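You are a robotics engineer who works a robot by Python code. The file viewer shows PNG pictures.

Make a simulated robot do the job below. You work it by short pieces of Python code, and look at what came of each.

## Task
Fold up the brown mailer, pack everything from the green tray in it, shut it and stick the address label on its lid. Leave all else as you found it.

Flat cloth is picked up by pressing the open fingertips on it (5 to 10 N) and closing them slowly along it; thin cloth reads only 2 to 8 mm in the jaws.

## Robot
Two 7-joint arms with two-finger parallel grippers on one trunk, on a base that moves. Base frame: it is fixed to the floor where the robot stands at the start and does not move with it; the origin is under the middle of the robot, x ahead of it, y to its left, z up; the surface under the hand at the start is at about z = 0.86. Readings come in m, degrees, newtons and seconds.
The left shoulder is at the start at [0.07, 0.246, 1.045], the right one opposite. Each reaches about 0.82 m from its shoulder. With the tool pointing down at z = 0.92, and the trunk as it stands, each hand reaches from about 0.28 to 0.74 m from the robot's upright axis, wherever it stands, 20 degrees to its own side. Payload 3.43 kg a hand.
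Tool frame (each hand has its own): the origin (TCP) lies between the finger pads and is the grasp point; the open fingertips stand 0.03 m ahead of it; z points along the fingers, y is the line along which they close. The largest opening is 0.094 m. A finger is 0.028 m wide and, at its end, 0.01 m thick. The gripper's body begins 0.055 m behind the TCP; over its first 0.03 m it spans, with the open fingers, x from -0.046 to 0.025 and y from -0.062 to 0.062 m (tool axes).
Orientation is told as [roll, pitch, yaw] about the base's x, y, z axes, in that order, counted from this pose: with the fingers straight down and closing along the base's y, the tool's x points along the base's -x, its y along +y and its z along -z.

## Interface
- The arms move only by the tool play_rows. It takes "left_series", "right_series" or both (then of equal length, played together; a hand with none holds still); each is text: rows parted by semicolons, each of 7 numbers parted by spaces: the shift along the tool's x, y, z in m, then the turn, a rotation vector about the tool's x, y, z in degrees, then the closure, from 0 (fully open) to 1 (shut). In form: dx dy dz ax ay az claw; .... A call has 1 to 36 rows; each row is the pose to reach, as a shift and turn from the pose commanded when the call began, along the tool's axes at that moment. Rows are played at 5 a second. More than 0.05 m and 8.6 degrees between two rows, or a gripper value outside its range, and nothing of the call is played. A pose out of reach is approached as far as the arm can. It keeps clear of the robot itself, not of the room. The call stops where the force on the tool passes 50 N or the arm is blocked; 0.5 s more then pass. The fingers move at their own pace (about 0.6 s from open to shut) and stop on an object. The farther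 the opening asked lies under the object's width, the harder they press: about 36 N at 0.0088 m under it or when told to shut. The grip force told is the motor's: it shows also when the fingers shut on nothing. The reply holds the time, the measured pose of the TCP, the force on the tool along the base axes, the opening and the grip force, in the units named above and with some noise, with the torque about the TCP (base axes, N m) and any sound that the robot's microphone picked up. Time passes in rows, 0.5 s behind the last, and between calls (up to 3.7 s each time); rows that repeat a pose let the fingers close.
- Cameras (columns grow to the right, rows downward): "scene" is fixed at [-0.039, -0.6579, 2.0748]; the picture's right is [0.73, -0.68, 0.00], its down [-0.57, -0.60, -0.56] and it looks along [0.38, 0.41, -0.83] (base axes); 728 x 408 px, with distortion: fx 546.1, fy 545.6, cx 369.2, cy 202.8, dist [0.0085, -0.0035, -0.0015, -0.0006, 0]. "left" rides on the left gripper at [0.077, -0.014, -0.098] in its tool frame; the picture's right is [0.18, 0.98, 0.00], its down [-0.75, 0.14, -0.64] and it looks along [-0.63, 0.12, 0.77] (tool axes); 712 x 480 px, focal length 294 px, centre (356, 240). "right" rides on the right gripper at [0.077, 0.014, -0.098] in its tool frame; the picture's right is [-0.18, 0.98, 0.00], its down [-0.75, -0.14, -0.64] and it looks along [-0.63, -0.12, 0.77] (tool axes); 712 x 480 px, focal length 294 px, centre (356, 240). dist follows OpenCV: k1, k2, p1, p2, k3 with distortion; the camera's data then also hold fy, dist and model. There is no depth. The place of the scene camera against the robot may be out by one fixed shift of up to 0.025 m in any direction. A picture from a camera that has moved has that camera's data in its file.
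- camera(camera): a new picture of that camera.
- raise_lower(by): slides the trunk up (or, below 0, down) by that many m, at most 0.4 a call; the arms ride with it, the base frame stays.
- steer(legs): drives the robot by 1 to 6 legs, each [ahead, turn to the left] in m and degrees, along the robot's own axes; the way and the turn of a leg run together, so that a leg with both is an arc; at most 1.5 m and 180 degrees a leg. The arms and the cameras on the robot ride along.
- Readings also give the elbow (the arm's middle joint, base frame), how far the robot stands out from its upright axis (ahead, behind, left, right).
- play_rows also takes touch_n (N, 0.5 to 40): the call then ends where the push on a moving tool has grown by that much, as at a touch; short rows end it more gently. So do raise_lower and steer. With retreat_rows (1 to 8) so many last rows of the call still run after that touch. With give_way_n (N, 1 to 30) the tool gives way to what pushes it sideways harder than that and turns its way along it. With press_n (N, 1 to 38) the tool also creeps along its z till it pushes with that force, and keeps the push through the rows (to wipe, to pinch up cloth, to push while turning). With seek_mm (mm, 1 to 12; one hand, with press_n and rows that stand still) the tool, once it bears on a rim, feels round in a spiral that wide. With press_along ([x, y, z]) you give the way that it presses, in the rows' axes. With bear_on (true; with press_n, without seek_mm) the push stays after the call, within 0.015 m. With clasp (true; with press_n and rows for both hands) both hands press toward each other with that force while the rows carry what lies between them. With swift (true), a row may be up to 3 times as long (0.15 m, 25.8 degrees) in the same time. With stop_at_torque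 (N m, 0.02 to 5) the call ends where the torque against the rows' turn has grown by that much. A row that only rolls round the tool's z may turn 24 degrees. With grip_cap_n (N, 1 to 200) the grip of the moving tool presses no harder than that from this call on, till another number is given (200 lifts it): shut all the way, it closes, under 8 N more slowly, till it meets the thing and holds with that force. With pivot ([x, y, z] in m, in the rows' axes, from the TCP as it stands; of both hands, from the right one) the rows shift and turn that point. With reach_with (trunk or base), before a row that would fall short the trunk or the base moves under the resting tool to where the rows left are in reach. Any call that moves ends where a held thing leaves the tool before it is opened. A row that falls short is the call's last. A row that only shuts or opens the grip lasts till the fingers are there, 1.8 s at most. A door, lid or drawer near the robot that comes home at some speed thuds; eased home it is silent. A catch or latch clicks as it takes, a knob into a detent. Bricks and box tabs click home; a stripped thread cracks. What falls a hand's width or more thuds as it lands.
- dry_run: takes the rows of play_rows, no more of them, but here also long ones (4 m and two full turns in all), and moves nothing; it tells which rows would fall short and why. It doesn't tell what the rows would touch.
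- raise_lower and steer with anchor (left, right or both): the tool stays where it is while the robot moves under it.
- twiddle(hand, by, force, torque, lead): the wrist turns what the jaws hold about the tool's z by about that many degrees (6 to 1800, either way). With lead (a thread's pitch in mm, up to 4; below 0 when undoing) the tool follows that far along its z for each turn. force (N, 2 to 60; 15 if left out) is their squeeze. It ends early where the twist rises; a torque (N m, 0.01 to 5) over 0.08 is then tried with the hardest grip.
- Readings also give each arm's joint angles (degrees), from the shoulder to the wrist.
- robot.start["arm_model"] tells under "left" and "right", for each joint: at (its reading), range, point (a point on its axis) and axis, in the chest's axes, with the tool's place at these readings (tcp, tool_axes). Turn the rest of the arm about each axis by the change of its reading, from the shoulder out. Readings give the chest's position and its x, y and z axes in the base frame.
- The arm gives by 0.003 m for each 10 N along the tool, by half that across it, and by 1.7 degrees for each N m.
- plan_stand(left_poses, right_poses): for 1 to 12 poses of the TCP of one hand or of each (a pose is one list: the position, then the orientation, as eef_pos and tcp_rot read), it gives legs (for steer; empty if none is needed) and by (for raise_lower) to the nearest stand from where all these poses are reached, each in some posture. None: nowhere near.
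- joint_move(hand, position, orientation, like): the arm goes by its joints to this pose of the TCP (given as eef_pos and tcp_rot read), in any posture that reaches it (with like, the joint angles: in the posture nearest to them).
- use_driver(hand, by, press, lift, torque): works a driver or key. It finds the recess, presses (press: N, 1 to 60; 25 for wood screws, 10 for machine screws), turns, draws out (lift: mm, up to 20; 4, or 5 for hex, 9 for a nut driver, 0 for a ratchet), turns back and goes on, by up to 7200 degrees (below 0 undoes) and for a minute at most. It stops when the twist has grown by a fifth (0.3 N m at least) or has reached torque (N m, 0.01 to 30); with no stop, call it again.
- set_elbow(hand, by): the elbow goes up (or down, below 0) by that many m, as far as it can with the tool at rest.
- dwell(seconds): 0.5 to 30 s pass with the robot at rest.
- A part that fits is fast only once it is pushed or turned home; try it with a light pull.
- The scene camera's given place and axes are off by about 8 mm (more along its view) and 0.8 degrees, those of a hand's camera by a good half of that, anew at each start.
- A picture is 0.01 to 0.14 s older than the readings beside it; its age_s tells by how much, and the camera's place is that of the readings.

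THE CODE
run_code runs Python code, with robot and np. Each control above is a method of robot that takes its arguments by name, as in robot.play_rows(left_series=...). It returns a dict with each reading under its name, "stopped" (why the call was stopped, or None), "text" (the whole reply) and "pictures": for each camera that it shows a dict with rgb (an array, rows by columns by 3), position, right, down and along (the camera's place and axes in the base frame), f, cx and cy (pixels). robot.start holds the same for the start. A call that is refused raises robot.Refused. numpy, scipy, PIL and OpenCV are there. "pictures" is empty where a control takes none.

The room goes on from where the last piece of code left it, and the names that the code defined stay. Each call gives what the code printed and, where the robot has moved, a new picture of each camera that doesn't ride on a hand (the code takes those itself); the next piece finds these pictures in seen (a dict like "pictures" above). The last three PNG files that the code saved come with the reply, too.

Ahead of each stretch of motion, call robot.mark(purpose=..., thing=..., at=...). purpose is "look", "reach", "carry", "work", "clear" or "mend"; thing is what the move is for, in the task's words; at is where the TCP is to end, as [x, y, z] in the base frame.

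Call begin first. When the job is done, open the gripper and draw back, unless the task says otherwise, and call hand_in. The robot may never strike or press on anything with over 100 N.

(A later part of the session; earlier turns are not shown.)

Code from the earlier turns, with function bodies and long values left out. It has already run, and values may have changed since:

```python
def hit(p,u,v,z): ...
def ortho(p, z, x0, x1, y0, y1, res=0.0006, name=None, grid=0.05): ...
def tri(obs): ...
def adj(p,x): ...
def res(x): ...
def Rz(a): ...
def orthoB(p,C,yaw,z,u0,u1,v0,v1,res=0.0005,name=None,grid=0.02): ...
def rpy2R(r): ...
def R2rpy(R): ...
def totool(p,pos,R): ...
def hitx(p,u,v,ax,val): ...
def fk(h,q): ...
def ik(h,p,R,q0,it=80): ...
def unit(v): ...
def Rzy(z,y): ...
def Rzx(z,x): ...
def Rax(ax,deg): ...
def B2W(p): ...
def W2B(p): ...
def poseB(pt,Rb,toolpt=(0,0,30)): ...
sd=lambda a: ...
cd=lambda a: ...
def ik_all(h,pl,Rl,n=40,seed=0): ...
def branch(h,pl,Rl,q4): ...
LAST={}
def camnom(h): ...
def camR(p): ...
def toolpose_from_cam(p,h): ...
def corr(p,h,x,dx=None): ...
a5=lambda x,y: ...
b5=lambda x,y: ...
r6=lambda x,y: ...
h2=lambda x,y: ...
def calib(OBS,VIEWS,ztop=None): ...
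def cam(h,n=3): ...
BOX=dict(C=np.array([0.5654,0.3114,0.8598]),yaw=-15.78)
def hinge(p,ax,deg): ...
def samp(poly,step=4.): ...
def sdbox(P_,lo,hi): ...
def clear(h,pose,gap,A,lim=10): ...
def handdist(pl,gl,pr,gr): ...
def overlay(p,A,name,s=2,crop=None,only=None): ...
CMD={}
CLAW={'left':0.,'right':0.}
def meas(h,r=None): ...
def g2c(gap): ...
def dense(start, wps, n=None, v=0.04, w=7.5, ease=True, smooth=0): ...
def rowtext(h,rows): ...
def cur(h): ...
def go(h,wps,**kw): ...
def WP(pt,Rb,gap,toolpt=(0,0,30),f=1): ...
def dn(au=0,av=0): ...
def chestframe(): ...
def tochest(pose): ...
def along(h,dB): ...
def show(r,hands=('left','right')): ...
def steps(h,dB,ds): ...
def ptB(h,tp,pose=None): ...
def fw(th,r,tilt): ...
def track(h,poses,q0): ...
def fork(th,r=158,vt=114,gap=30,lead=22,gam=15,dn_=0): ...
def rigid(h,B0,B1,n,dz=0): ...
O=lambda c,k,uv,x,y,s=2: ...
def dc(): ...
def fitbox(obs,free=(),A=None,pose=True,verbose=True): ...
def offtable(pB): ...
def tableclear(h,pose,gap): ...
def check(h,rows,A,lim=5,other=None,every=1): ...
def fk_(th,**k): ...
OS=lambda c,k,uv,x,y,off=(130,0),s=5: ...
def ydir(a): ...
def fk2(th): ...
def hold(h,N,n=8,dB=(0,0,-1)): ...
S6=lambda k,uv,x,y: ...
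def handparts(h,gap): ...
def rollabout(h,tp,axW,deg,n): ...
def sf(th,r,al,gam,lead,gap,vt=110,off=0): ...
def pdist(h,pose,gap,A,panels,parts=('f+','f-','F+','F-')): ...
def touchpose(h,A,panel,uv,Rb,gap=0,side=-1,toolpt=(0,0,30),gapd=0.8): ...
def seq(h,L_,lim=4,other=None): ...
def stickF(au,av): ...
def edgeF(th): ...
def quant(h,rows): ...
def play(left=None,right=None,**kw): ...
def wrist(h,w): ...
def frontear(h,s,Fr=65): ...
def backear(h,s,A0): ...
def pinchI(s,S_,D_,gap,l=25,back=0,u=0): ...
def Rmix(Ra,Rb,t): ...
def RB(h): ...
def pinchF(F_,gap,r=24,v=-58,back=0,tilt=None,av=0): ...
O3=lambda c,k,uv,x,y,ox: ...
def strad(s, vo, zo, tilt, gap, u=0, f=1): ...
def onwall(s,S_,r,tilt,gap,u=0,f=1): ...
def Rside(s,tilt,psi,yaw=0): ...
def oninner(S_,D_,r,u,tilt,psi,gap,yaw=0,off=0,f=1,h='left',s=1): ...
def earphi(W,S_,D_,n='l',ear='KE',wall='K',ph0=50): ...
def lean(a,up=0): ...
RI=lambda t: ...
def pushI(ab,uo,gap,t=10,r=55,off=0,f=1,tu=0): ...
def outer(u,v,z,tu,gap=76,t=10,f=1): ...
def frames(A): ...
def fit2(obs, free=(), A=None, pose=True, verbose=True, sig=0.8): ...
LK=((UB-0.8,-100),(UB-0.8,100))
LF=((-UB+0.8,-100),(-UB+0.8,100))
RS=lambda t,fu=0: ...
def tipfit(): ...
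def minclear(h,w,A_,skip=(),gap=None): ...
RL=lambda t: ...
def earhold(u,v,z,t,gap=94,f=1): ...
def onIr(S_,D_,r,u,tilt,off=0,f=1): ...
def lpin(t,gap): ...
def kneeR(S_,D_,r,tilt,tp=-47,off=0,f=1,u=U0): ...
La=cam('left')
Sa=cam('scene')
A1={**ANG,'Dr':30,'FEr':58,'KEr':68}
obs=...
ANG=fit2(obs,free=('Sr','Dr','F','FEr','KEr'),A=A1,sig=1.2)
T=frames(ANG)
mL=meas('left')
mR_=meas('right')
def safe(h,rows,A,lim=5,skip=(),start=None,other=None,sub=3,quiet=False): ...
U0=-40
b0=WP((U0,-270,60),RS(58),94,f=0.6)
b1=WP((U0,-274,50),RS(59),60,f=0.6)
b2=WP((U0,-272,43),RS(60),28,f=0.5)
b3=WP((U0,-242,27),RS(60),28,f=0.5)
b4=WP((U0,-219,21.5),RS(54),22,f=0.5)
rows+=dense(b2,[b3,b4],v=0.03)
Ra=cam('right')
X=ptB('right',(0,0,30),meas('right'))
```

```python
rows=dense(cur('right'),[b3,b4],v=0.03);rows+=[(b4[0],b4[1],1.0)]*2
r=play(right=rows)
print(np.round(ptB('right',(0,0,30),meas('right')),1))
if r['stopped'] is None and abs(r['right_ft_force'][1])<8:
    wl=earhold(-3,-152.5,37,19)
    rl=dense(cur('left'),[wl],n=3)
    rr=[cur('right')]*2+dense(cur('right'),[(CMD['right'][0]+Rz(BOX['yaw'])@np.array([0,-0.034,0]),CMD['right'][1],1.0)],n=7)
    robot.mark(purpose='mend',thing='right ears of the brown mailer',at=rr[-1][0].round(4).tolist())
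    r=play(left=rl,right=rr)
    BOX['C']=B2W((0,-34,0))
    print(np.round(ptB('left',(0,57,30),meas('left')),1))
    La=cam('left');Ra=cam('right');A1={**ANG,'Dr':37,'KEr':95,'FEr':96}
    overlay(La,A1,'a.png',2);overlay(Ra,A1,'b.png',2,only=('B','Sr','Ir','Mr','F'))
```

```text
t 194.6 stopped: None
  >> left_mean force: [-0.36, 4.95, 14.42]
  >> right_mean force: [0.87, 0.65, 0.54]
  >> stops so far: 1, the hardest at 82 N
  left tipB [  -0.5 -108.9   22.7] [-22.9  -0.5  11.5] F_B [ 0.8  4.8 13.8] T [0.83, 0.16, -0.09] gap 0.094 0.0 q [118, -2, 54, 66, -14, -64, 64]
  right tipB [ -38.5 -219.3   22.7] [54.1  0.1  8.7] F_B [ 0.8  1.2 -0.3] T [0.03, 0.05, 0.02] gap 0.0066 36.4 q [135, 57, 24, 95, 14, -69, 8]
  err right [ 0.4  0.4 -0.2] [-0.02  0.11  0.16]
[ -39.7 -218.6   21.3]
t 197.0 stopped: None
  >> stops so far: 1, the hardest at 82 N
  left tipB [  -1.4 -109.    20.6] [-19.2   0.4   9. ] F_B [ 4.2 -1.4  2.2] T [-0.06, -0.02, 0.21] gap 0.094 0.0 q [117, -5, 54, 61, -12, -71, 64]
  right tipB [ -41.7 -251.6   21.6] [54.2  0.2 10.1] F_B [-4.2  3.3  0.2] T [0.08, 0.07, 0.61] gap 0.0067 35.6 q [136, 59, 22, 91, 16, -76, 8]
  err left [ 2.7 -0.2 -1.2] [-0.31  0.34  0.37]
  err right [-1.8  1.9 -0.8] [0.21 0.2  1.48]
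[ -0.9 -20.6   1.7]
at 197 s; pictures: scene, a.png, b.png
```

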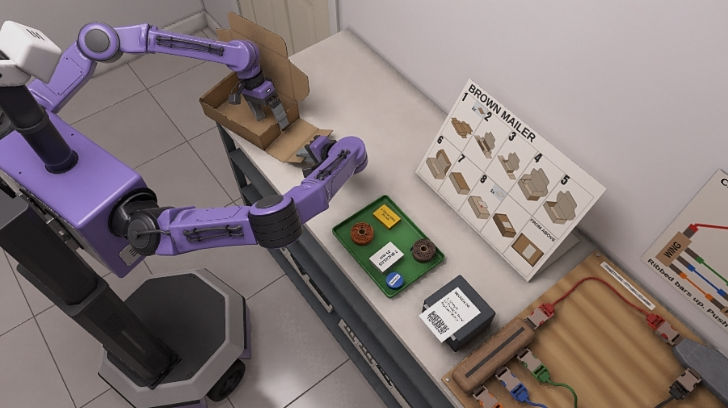

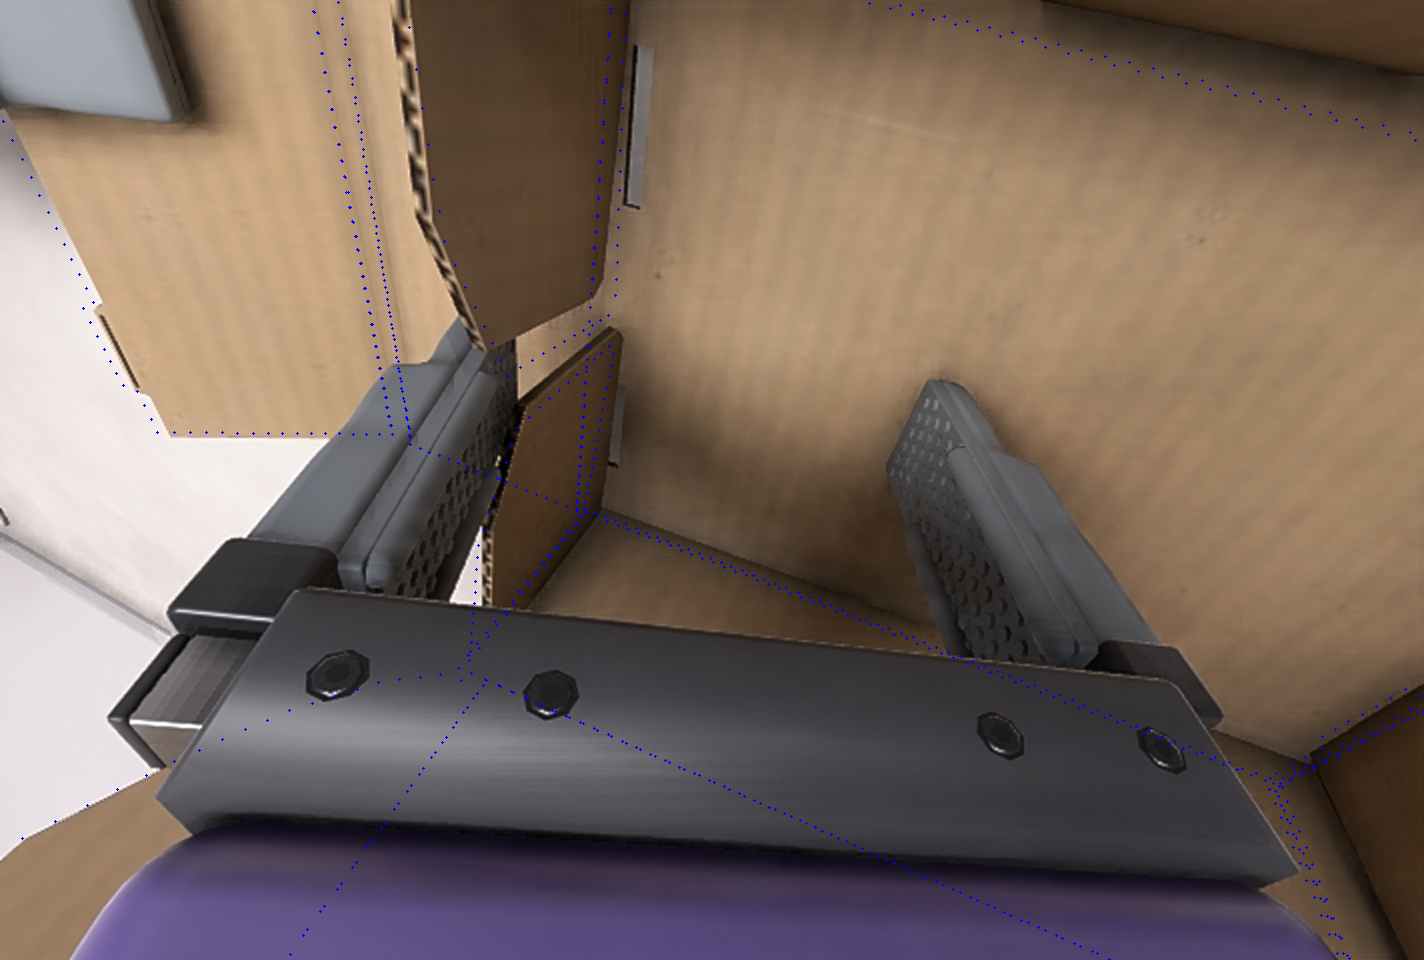

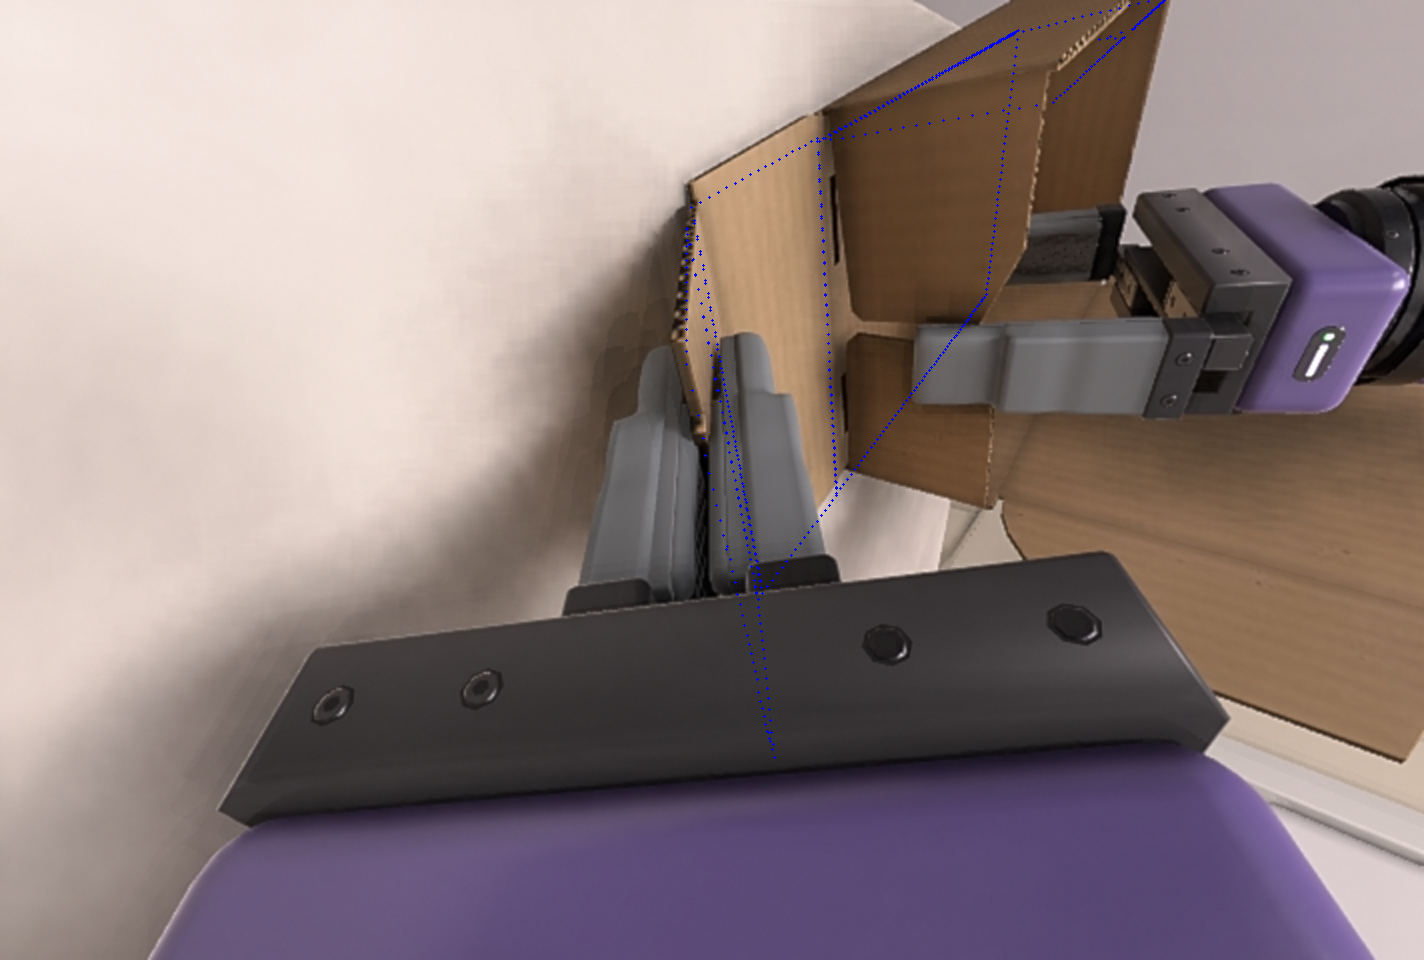

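```python
obs=[O(La,'B',(-57,-112),645,46),O(La,'B',(-25,-112),632,208),O(La,'B',(57,-112),613,465),O(La,'B',LK,606,509),O(La,'B',LK,900,620),O(La,'B',LK,1300,760),O(La,'B',LF,1050,3),O(La,'B',LF,1420,76),
 O(La,'Ir',(70.6,-261.4),170,437),O(La,'KEr',(127,-188,-0.8),521,402),O(La,'FEr',(-127,-188,-0.8),485,350),O(La,'FEr',(-82,-187,-0.8),598,292),
 O(Ra,'Sr',(-77.5,-187.8,-0.8),690,184),O(Ra,'Ir',(-70.6,-261.4,-0.8),677,338),O(Ra,'Sr',(77.5,-118.8,-0.8),846,470),O(Ra,'F',(-143,-116,-0.8),1050,72),O(Ra,'B',(-25,-112),836,264)]
ANG=fit2(obs,free=('Dr','F','FEr','KEr'),A={**A1,'Sr':0.5},sig=1.2)
T0=frames(ANG)['Ir'];C0=cur('right');M0=meas('right')
print('tips in wall frame',np.round(np.linalg.inv(T0)@np.r_[ptB('right',(0,0,30),M0),1],1),np.round(RB('right'),2))
print('left',np.round(ptB('left',(0,-47,30),meas('left')),1),np.round(frames(ANG)['FEr']@np.array([-127,-188,0,1]),1))
def carryI(S_,D_,C=None,T_=None,f=1,slide=0,claw=None):
    C=C or C0;T_=T0 if T_ is None else T_
    T1=frames({**ANG,'Sr':S_,'Dr':D_})['Ir'];M=T1@np.linalg.inv(T_)
    pb=(M@np.r_[W2B(C[0]),1])[:3]+T1[:3,1]*slide;Rw=Rz(BOX['yaw'])
    return (B2W(pb),Rw@M[:3,:3]@Rw.T@C[1],C[2] if claw is None else claw,f)
LIFT=[(S_,D_) for S_,D_ in [(6,34),(16,29),(28,24),(42,19),(56,15)]]
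seq('right',[(carryI(S_,D_),{**ANG,'Sr':S_,'Dr':D_}) for S_,D_ in LIFT],lim=0)
w=carryI(56,15);print(handdist(cur('left')[:2],94,w[:2],7),[c for c in clear('left',cur('left')[:2],94,{**ANG,'Sr':56,'Dr':15},25) if c[2] in('Sr','Ir')])
print(track('right',[w],LAST['right_joint angles']))
```

```text
d [-9.4  2.   1.7] box {'C': array([0.4767, 0.3704, 0.8612]), 'yaw': 10.296078695689113} {'Dr': 35.2, 'F': 86.1, 'FEr': 89.9, 'KEr': 93.5} res [0.3 0.7 1.7 0.  1.4 1.9 0.3 0.2 1.5 4.2 0.9 1.9 0.8 2.1 4.  1.  0.4]
tips in wall frame [ -39.9 -225.8   -0.2    1. ] [[-1.    0.02  0.02]
 [ 0.03  0.59  0.81]
 [ 0.    0.81 -0.59]]
left [   5.4 -122.4   36. ] [  -8.3 -115.3   54.3    1. ]
0 [ -37 -219   31] [(-2.4, 'F-', 'Ir'), (-2.0, 'F+', 'Ir'), (-0.4, 'f-', 'Ir'), (-0.1, 'f+', 'Ir')]  
1 [ -37 -214   45] [(-2.4, 'F-', 'Ir'), (-2.0, 'F+', 'Ir'), (-0.4, 'f-', 'Ir'), (-0.1, 'f+', 'Ir')]  
2 [ -37 -205   62] [(-2.4, 'F-', 'Ir'), (-2.0, 'F+', 'Ir'), (-0.4, 'f-', 'Ir'), (-0.1, 'f+', 'Ir')]  
3 [ -37 -190   80] [(-2.4, 'F-', 'Ir'), (-2.0, 'F+', 'Ir'), (-0.4, 'f-', 'Ir'), (-0.1, 'f+', 'Ir')]  
4 [ -37 -171   94] [(-2.4, 'F-', 'Ir'), (-2.0, 'F+', 'Ir'), (-0.4, 'f-', 'Ir'), (-0.1, 'f+', 'Ir')]  
(41.9, 'F-', 'f+') [(12.2, 'f-', 'Sr')]
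[([155, 30, 18, 99, 2, -72, 34], np.float64(0.1))]
at 197 s; pictures: none, as the robot has not moved
```

```python
robot.mark(purpose='work',thing='bottom of the brown mailer (hold it down)',at=CMD['left'][0].round(4).tolist())
r=hold('left',16,n=3)
rows=dense(cur('right'),[carryI(S_,D_) for S_,D_ in LIFT],v=0.014,w=5);print(len(rows))
robot.mark(purpose='work',thing='right side of the brown mailer',at=rows[-1][0].round(4).tolist())
r=play(right=rows)
La=cam('left');Ra=cam('right');A1={**ANG,'Sr':56,'Dr':15}
overlay(La,A1,'a.png',2,only=('B','Sr','Ir','Mr','FEr','KEr'));overlay(Ra,A1,'b.png',2,only=('B','Sr','Ir','Mr','F'))
```

```text
t 198.1 stopped: None
  >> left_mean force: [4.61, -1.78, 9.8]
  >> left_still pressing with: 16
  >> right_mean force: [-2.95, 2.95, -0.16]
  >> stops so far: 1, the hardest at 82 N
  left tipB [  6.  -77.5  19.7] [-19.2   0.4   9.1] F_B [ 4.7 -2.4 13.8] T [0.12, 0.09, 0.25] gap 0.0936 0.1 q [117, -5, 54, 61, -13, -71, 64]
  right tipB [ -39.1 -219.8   21.7] [54.2  0.1 10. ] F_B [-2.2  2.8 -0.3] T [0.14, 0.13, 0.6] gap 0.0067 36.2 q [135, 58, 22, 91, 16, -76, 8]
10
t 200.7 stopped: None
  >> left_still pressing with: 16
  >> stops so far: 1, the hardest at 82 N
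  left tipB [  5.7 -77.6  19.2] [-19.    0.3   9. ] F_B [ 3.3 -2.9 15.9] T [0.23, 0.0, 0.19] gap 0.0936 0.0 q [117, -5, 54, 61, -13, -71, 64]
  right tipB [ -38.3 -170.5   92.3] [18.7 -1.   9.4] F_B [-3.   1.5 -6. ] T [-0.04, -0.07, 0.3] gap 0.0067 36.1 q [156, 30, 17, 100, 2, -71, 33]
  err right [-1.7  1.  -2.4] [-0.06 -0.02  0.51]
at 201 s; pictures: scene, a.png, b.png
```

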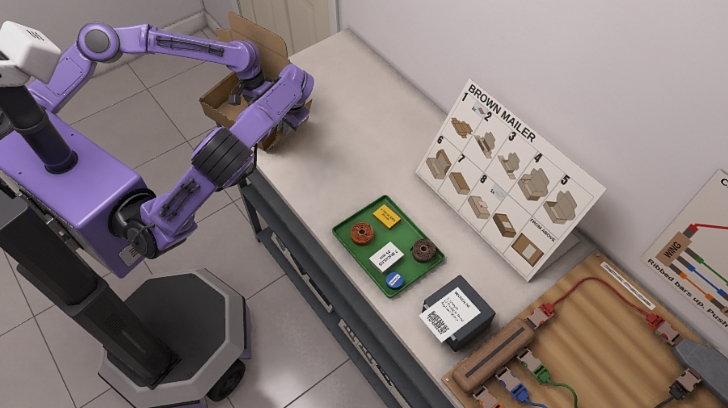

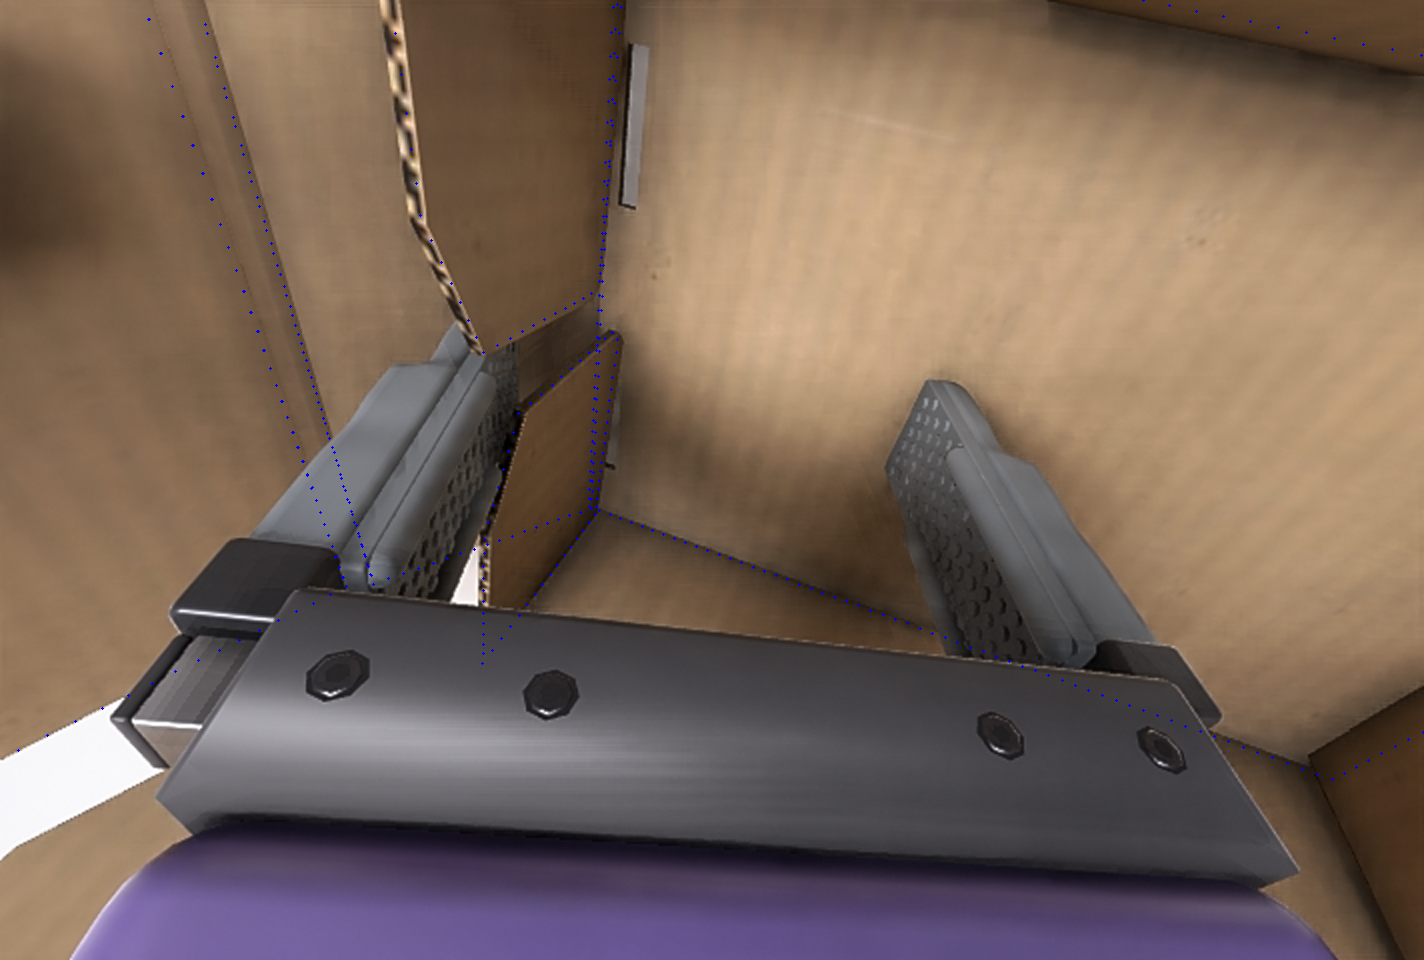

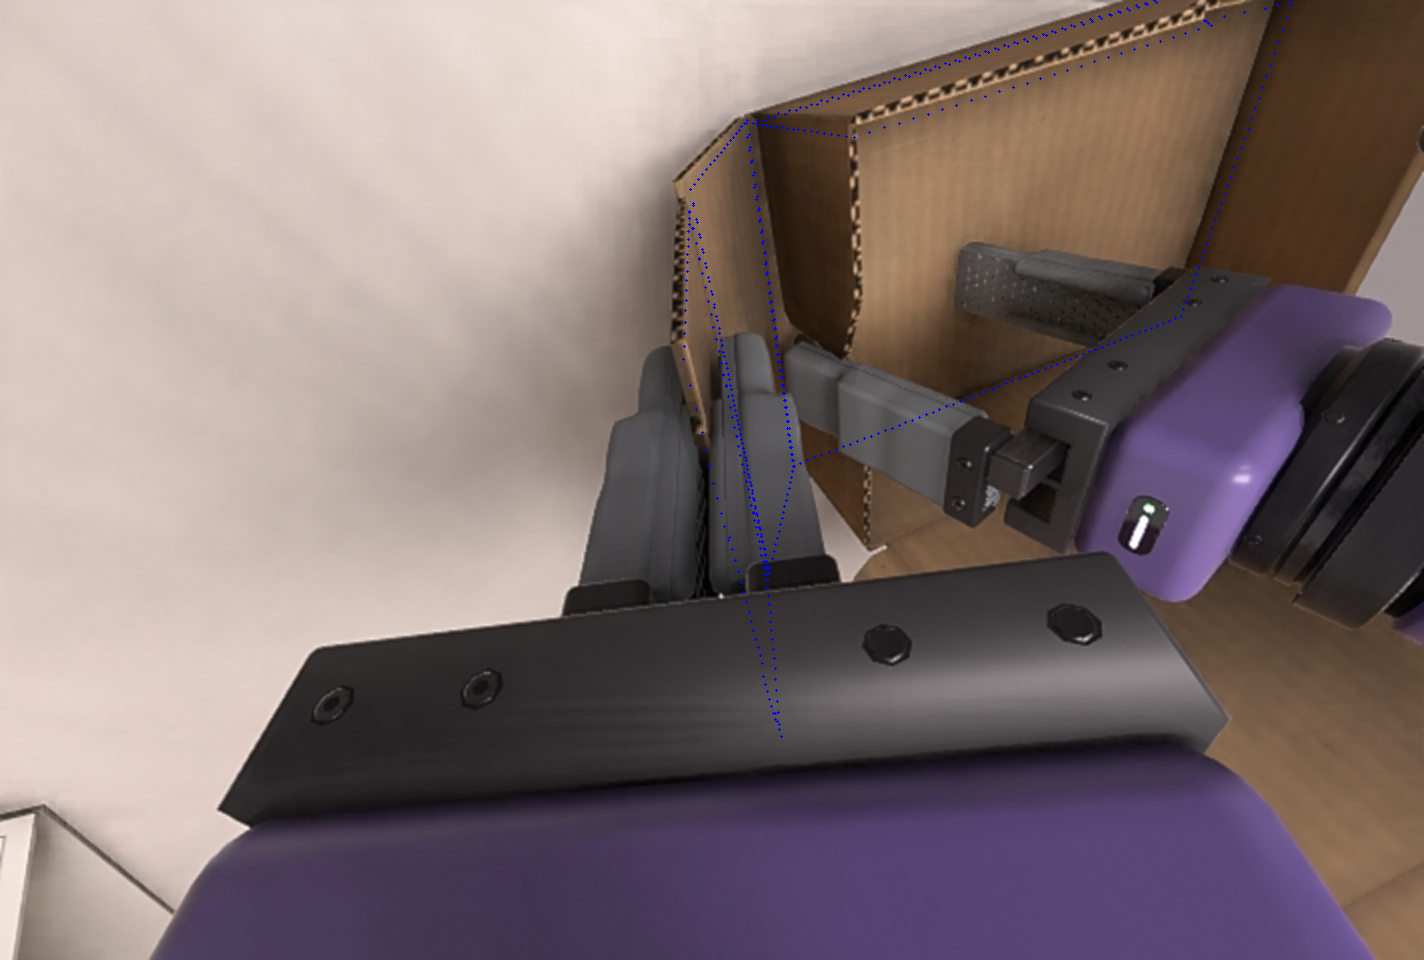

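```python
ANG.update(Sr=55,Dr=16,FEr=85,KEr=87)
p,R,c=cur('left');PW=p+R@(np.array([0,57,30.])/1000);AXU=Rz(BOX['yaw'])@np.array([1.,0,0])
def lp(da,gap,claw=None):
    R1=Rax(AXU,-da)@R;return (PW-R1@(np.array([0,gap/2+10,30.])/1000),R1,g2c(gap if claw is None else claw))
das=[2,6,11,15,18,20,21,21,21,21,21,21,21,21];gs=[94,94,94,91,85,77,68,59,50,41,33,26,21,20]
rows=[lp(a,g,gc) for a,g,gc in zip(das,gs,[94]+gs[:-1])]+[lp(21,20)]
print([c_ for c_ in clear('left',rows[-1][:2],20,{**ANG,'Sr':90,'Dr':100},25)])
robot.mark(purpose='clear',thing='right ears of the brown mailer',at=rows[-1][0].round(4).tolist())
r=play(left=rows)
print(np.round(ptB('left',(0,20,30),meas('left')),1))
La=cam('left');Ra=cam('right')
overlay(La,ANG,'a.png',2,only=('B','Sr','Ir','Mr','FEr','KEr'));overlay(Ra,ANG,'b.png',2,only=('B','Sr','Ir','Mr','F'))
```

```text
[(-3.5, 'f+', 'table'), (-2.2, 'f+', 'B'), (14.6, 'F-', 'Ir'), (15.1, 'f-', 'B'), (15.4, 'F+', 'B'), (15.9, 'f-', 'table'), (16.1, 'F+', 'table'), (19.8, 'body2', 'Il'), (19.8, 'body2', 'Ml'), (20.5, 'f-', 'Ir'), (21.1, 'cam', 'F'), (23.3, 'motor', 'K'), (23.3, 'motor', 'L'), (24.8, 'body2', 'Sl')]
t 203.7 stopped: None
  >> stops so far: 1, the hardest at 82 N
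  left tipB [  5.6 -41.9  14.1] [-40.9  -0.3   8.5] F_B [ 2.6 -6.5 14. ] T [-0.23, -0.15, -0.03] gap 0.0186 0.0 q [111, 16, 59, 79, -15, -50, 44]
  right tipB [ -37.8 -172.2   91.9] [18.9 -1.   9.5] F_B [-2.5  1.7 -5.4] T [0.03, -0.12, 0.22] gap 0.0066 35.9 q [156, 30, 17, 99, 2, -71, 33]
  err left [-0.6 -2.3  6.1] [-0.57 -0.3  -0.47]
[  6.5 -26.6   1.1]
at 204 s; pictures: scene, a.png, b.png
```

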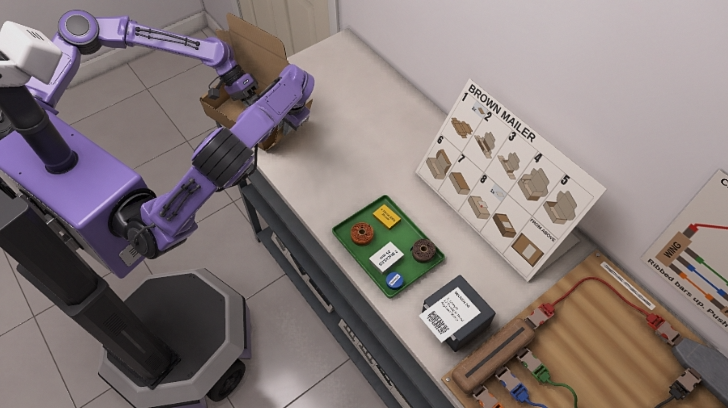

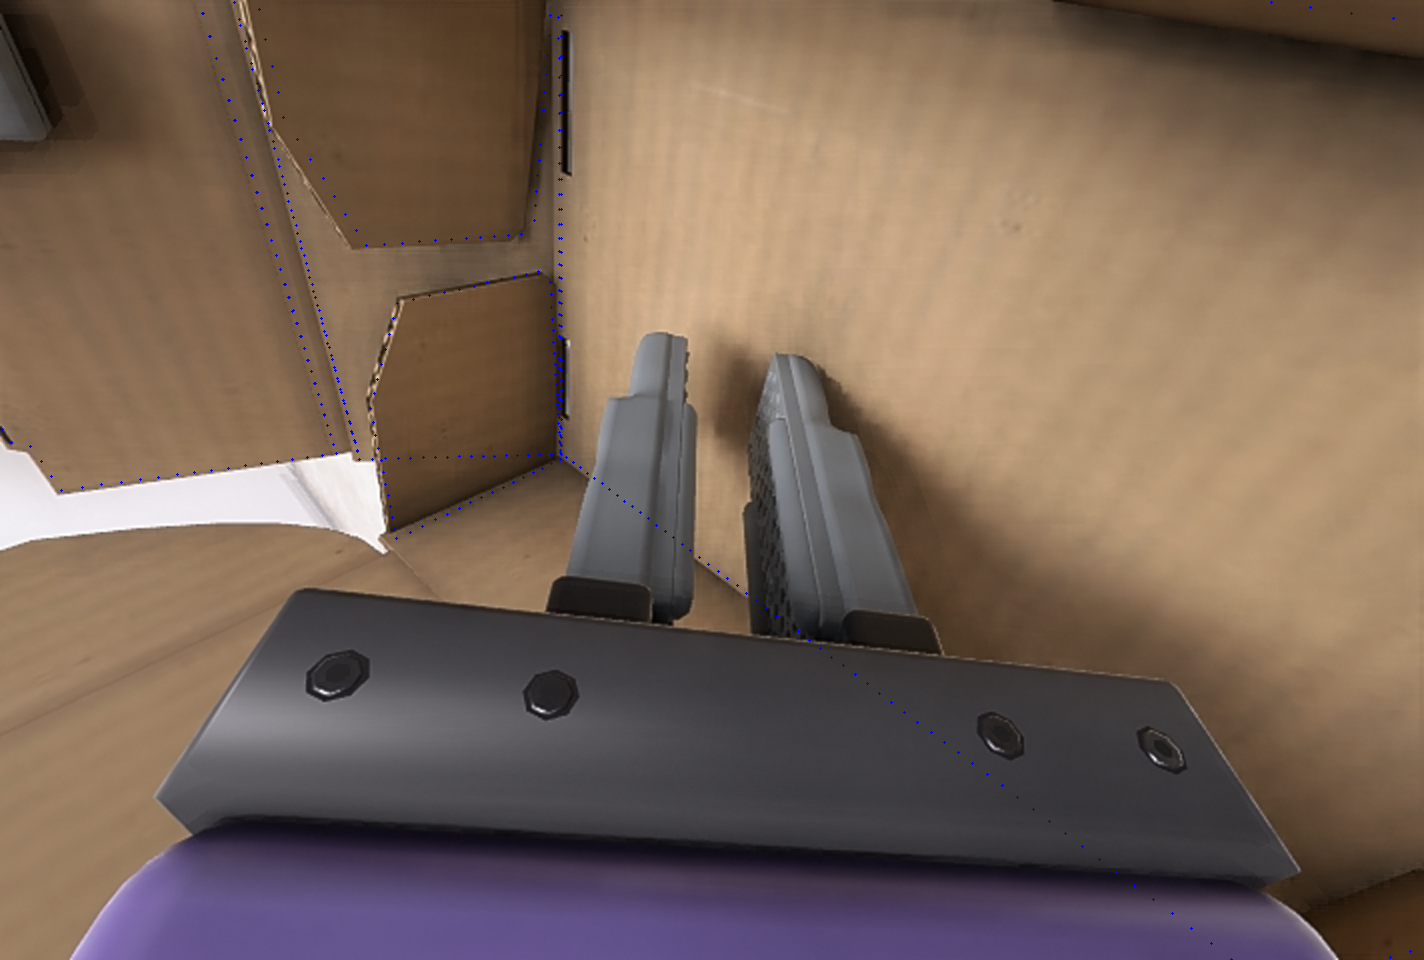

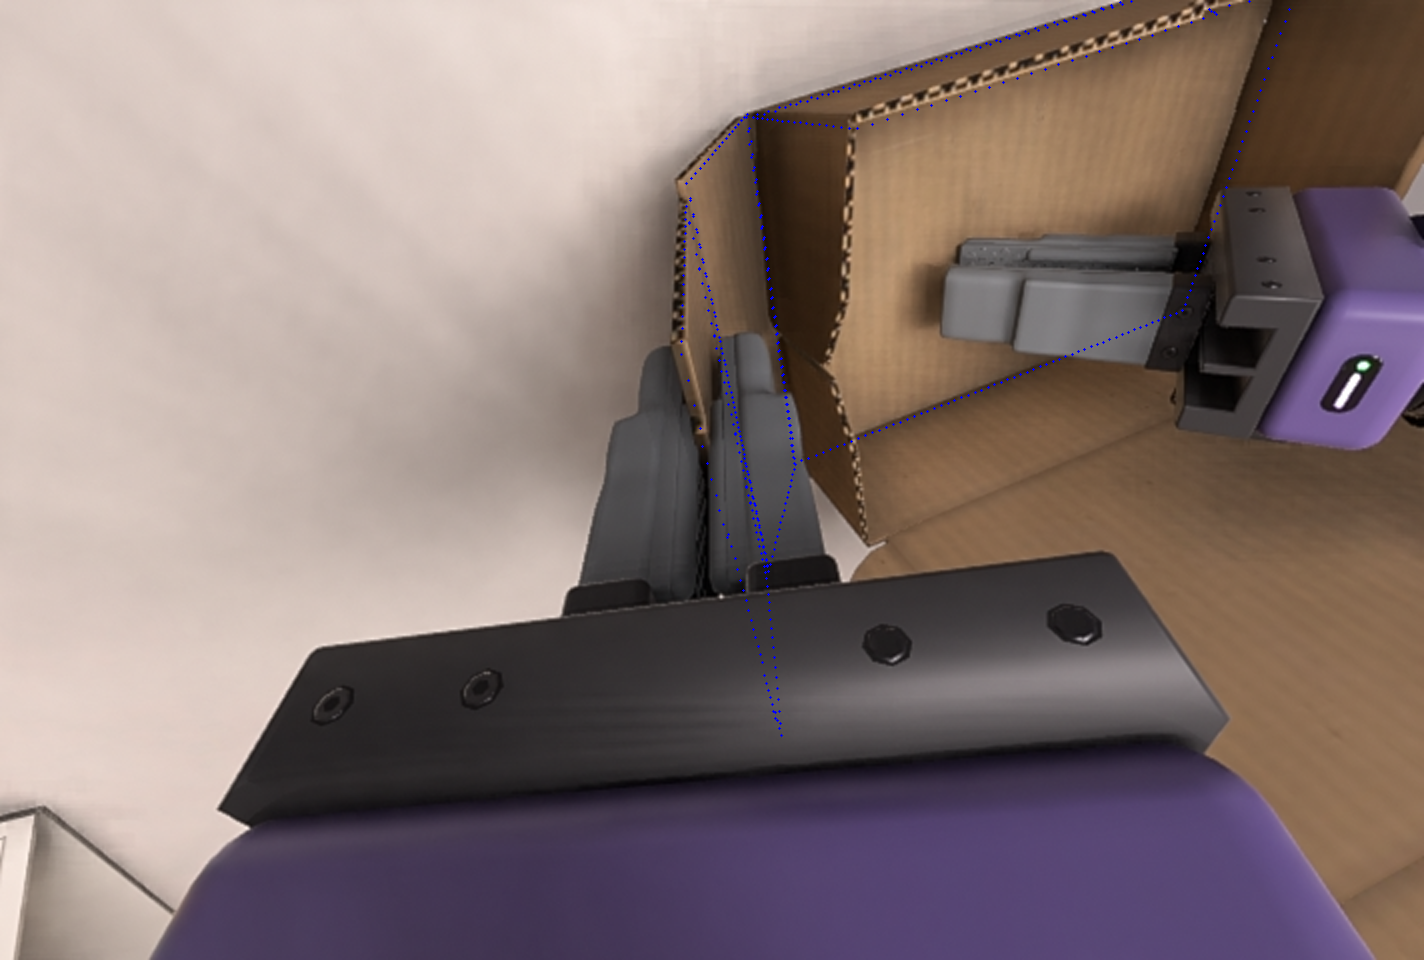

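```python
cS=cam('scene');cL=cam('left');cR=cam('right')
overlay(cS,ANG,'s.png',5,(130,0,370,180));overlay(cL,ANG,'l.png',2);overlay(cR,ANG,'r.png',2)
print(ptB('left',(0,0,30)),ptB('right',(0,0,30)),CLAW)
```

```text
[  6.6503 -39.0926   7.8522] [ -37.4973 -171.1729   93.9517] {'left': 0.7872340425531915, 'right': 1.0}
at 204 s; pictures: s.png, l.png, r.png
```

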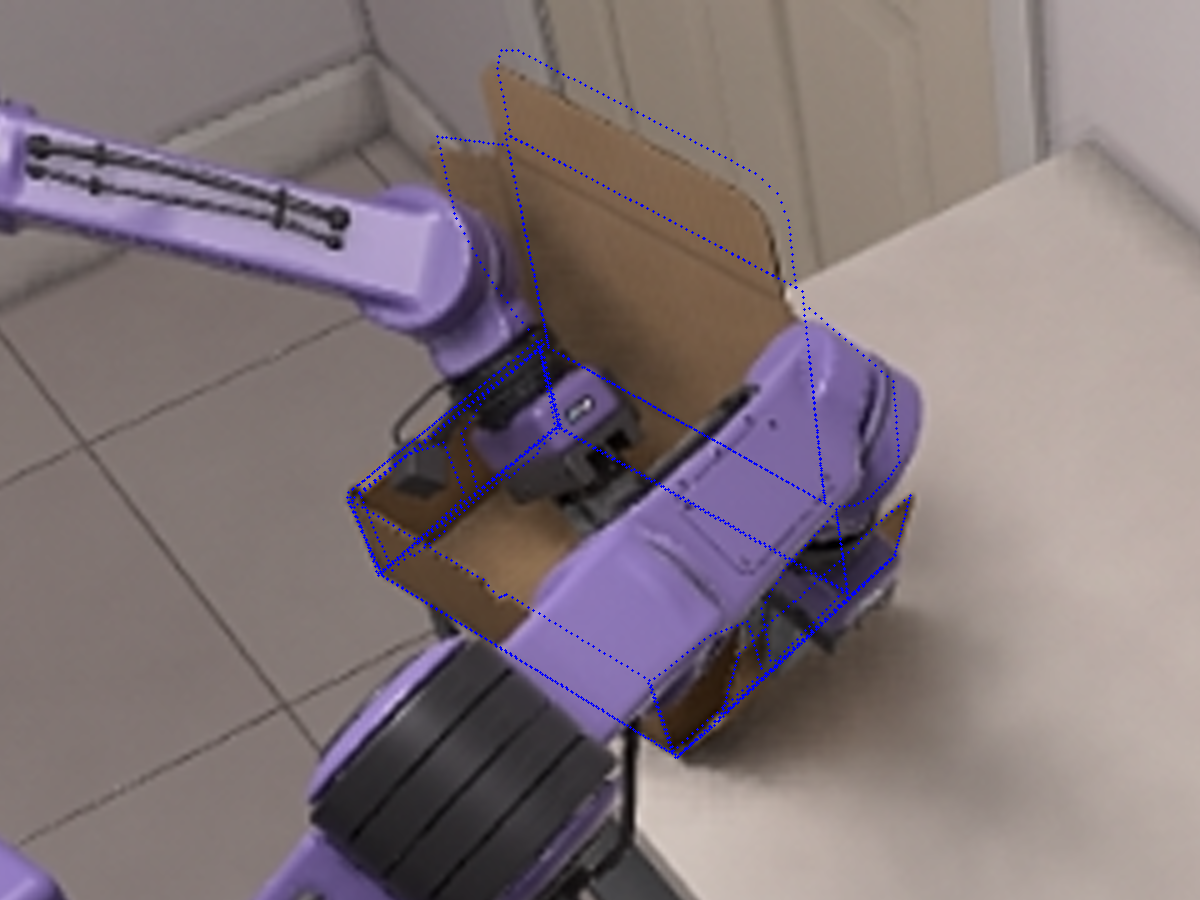

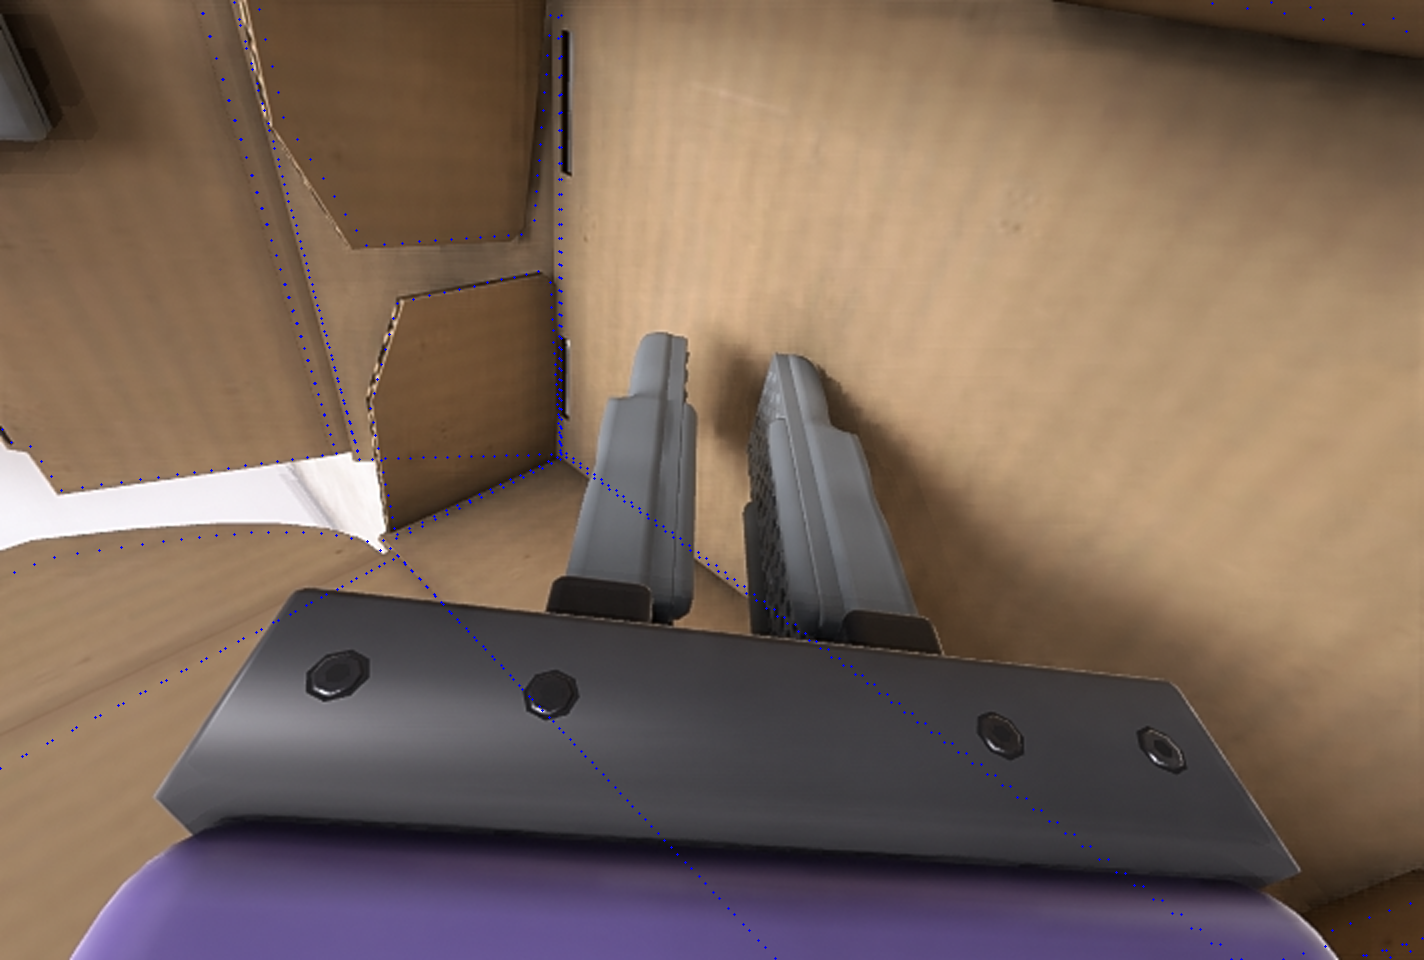

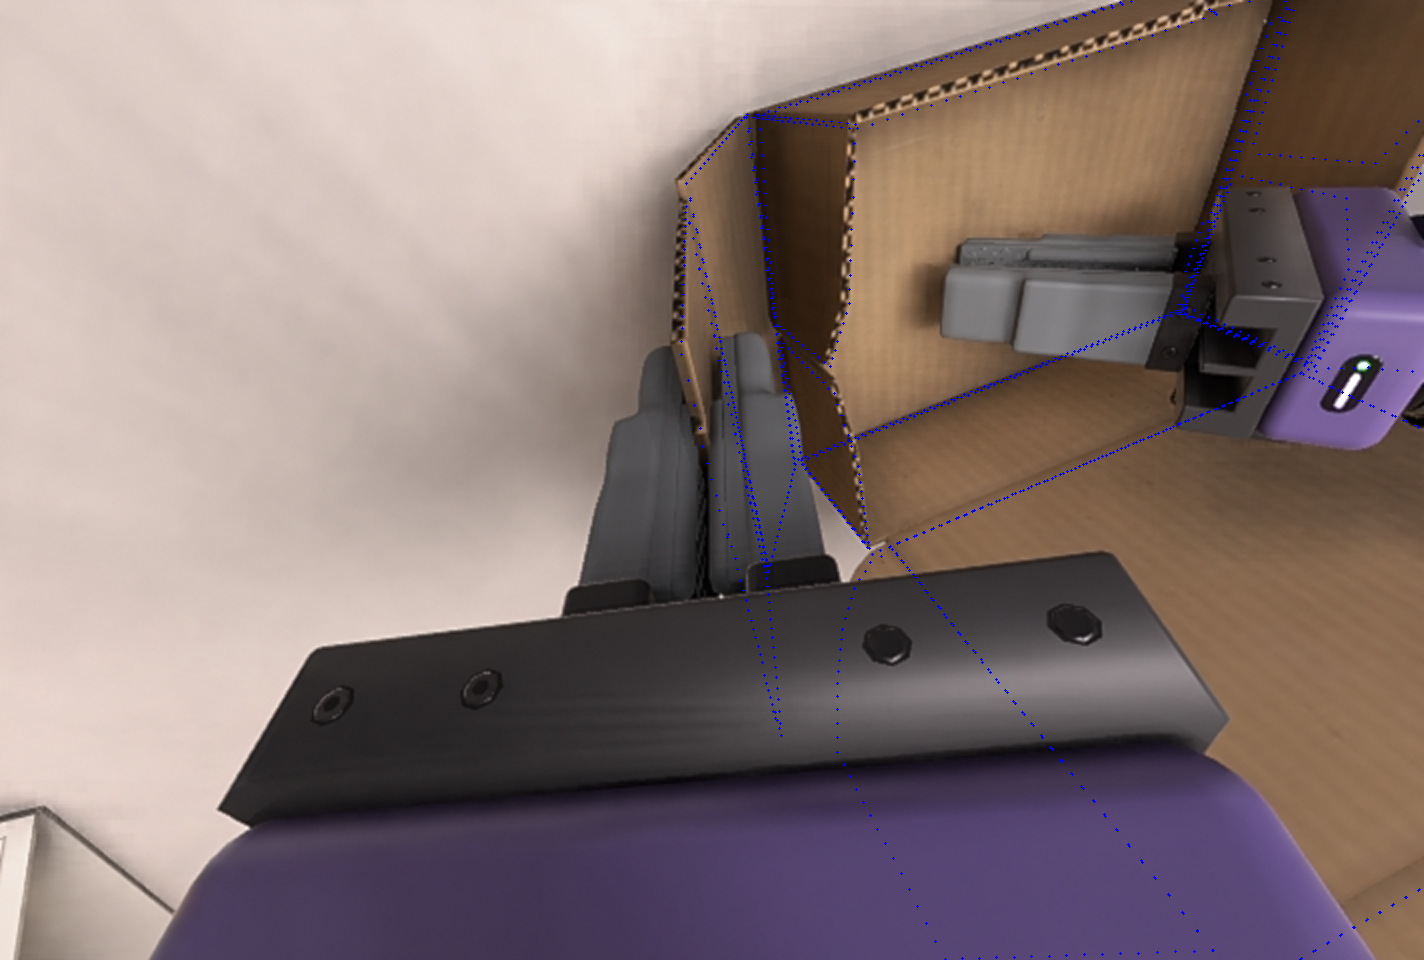

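```python
print(handparts('right',10))
print(LAST['text'])
```

```text
{'f+': ((-14, 5.0, 0), (14, 15.0, 30)), 'f-': ((-14, -15.0, 0), (14, -5.0, 30)), 'F+': ((-15, 3.0, -55), (15, 20.0, 0)), 'F-': ((-15, -20.0, -55), (15, -3.0, 0)), 'body': ((-26, -62, -88), (25, 62, -55)), 'motor': ((-46, -26, -120), (0, 26, -55)), 'body2': ((-30, -56, -120), (32, 56, -88)), 'wrist': ((-42, -42, -240), (42, 42, -120)), 'cam': ((58, -9, -112), (94, 37, -84)), 'cam2': ((62, -9, -135), (107, 37, -98))}
time: 203.7
left_eef_pos: [0.4867, 0.3495, 0.898]
left_tcp_rot: [-40.9, -0.3, 8.5]
left_ft_force: [3.7, -5.9, 14.0]
left_wrist_torque: [-0.23, -0.15, -0.03]
left_finger_gap: 0.0186
left_grasp_force: 0.0
left_joint angles: [110.8, 16.3, 59.4, 79.1, -14.9, -50.4, 43.9]
left_elbow: [0.2151, 0.6729, 1.1341]
right_eef_pos: [0.4714, 0.1845, 0.9815]
right_tcp_rot: [18.9, -1.0, 9.5]
right_ft_force: [-2.8, 1.2, -5.4]
right_wrist_torque: [0.03, -0.12, 0.22]
right_finger_gap: 0.0066
right_grasp_force: 35.9
right_joint angles: [155.6, 29.6, 17.2, 99.4, 2.5, -71.1, 32.9]
right_elbow: [0.194, -0.0256, 1.2678]
left joints allow a turn about the tool's z of: [250.0, -160.0]
trunk travel left (down, up): [-0.626, 0.214]
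robot x, y, heading: [-0.0674, 0.3165, 10.2]
stands out: [0.615, 0.272, 0.38, 0.457]
chest position: [-0.0681, 0.313, 1.0478]
chest axes: [[0.9841, 0.1777, 0.0009], [-0.1777, 0.9841, 0.0009], [-0.0007, -0.001, 1.0]]
stops so far: 1, the hardest at 82 N
at 204 s; pictures: none, as the robot has not moved
```

```python
def lagclaw(rows,k=1.0,start=None):
    # delays the claw by k rows so that fingers and arm move together
    c=[start if start is not None else rows[0][2]]+[r[2] for r in rows];rows=list(rows)+[rows[-1]]*int(np.ceil(k))
    return [(r[0],r[1],float(np.interp(i+1-k,np.arange(len(c)),c))) for i,r in enumerate(rows)]
UR=-39
def lowI(S_,D_,r,tilt,gap,f=1):
    T=frames({**ANG,'Sr':S_,'Dr':D_})['Ir'];P_=(T@np.array([UR,-(194.3+r),-1.6,1]))[:3]
    return strad(-1,-P_[1],P_[2],tilt,gap,UR,f)
low=lambda S_,r,tilt,gap,f=1: onwall(-1,S_,r,tilt,gap,UR,f)
AA=lambda S_,D_:{**ANG,'Sr':S_,'Dr':D_}
print(ptB('right',(0,-3.3,30)),ptB('right',(0,-3.3,30),lowI(55,16,31,19,6.6)))
K1=[(lowI(55,8,29,38,12),AA(55,8)),(lowI(55,8,10,36,12),AA(55,8)),(low(55,64,36,13),AA(55,8)),(low(56,63,45,55),AA(56,24)),(low(60,60,65,94),AA(60,29)),(low(75,57,80,94),AA(75,29)),(low(89,56,84,94),AA(89,29))]
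seq('right',K1,8)
print(track('right',[k[0] for k in K1],LAST['right_joint angles']))
for k in K1: print(wrist('right',k[0]))
```

```text
[ -37.5551 -174.298    92.8932] [ -39.     -172.1767   90.5637]
0 [ -39 -171   90] [(1.0, 'f-', 'Ir'), (1.4, 'F+', 'Ir'), (4.7, 'F-', 'Ir'), (5.4, 'f+', 'Ir')]  
1 [ -39 -162   73] [(-0.2, 'F+', 'Ir'), (0.8, 'f-', 'Ir'), (3.8, 'F-', 'Ir'), (6.4, 'f+', 'Ir')]  
2 [ -39 -151   55] [(-1.4, 'F+', 'Ir'), (0.8, 'f-', 'Sr'), (0.9, 'f-', 'Mr'), (1.5, 'f-', 'Ir')]  
3 [ -39 -135   70] [(1.2, 'f-', 'Sr'), (1.9, 'f-', 'Mr'), (4.5, 'f-', 'Ir')]  
4 [ -39 -130   93] [(1.2, 'f-', 'Sr'), (5.8, 'f-', 'Mr')]  
5 [ -39 -126  100] [(0.8, 'f-', 'Sr'), (6.7, 'f+', 'Ir')]  
6 [ -39 -116  102] [(0.3, 'f-', 'FEr'), (1.2, 'f-', 'Sr')]  
[([151, 44, 20, 98, 10, -72, 24], np.float64(0.0)), ([149, 42, 20, 99, 8, -69, 23], np.float64(0.0)), ([147, 41, 20, 100, 7, -65, 21], np.float64(0.0)), ([144, 46, 24, 100, 11, -66, 18], np.float64(0.0)), ([135, 57, 31, 98, 23, -70, 10], np.float64(0.0)), ([124, 61, 38, 96, 35, -74, 1], np.float64(0.2)), ([121, 61, 41, 97, 39, -74, -2], np.float64(0.0))]
(array([ 0.51, -0.35,  0.08]), 0.46)
(array([ 0.51, -0.33,  0.06]), 0.45)
(array([ 0.51, -0.32,  0.05]), 0.45)
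(array([ 0.51, -0.33,  0.04]), 0.45)
(array([ 0.51, -0.37, -0.  ]), 0.45)
(array([ 0.51, -0.38, -0.05]), 0.46)
(array([ 0.51, -0.37, -0.06]), 0.46)
at 204 s; pictures: none, as the robot has not moved
```

```python
w1=lowI(55,8,30,37,14,0.8);w2=lowI(55,8,10,35,15,0.5);w3=low(55,64.5,35,17,0.5)
rows=dense(cur('right'),[w1,w2,w3],v=0.012,w=6)
rows=[(p,R,g2c(15)) for p,R,c in rows]
print(len(rows))
robot.mark(purpose='work',thing='mailer right side wall',at=np.round(rows[-1][0],3).tolist())
r=play(right=rows,touch_n=14)
cL=cam('left');cR=cam('right')
overlay(cL,AA(55,8),'l.png',2);overlay(cR,AA(55,8),'r.png',2)
```

```text
13
t 206.8 stopped: stopped in row 10 (right hand): the force on the tool changed by as much as was asked; the commanded pose now lies on the row's line, as far along as the tool got
  >> stops so far: 1, the hardest at 82 N
  >> stopped in row 10 (right hand): the force on the tool changed by as much as was asked; the commanded pose now lies on the row's line, as far along as the tool got
  left tipB [  6.3 -37.6  14.6] [-40.3  -0.2   8.4] F_B [-0.6  2.3  5.1] T [0.08, 0.06, -0.02] gap 0.0204 0.0 q [111, 16, 59, 79, -15, -51, 44]
  right tipB [ -38.2 -167.8   78.4] [33.9 -0.2 10. ] F_B [-0.6 -4.4 -1.3] T [-0.3, -0.05, -0.11] gap 0.0176 10.3 q [151, 41, 18, 99, 7, -70, 24]
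at 207 s; pictures: scene, l.png, r.png
```

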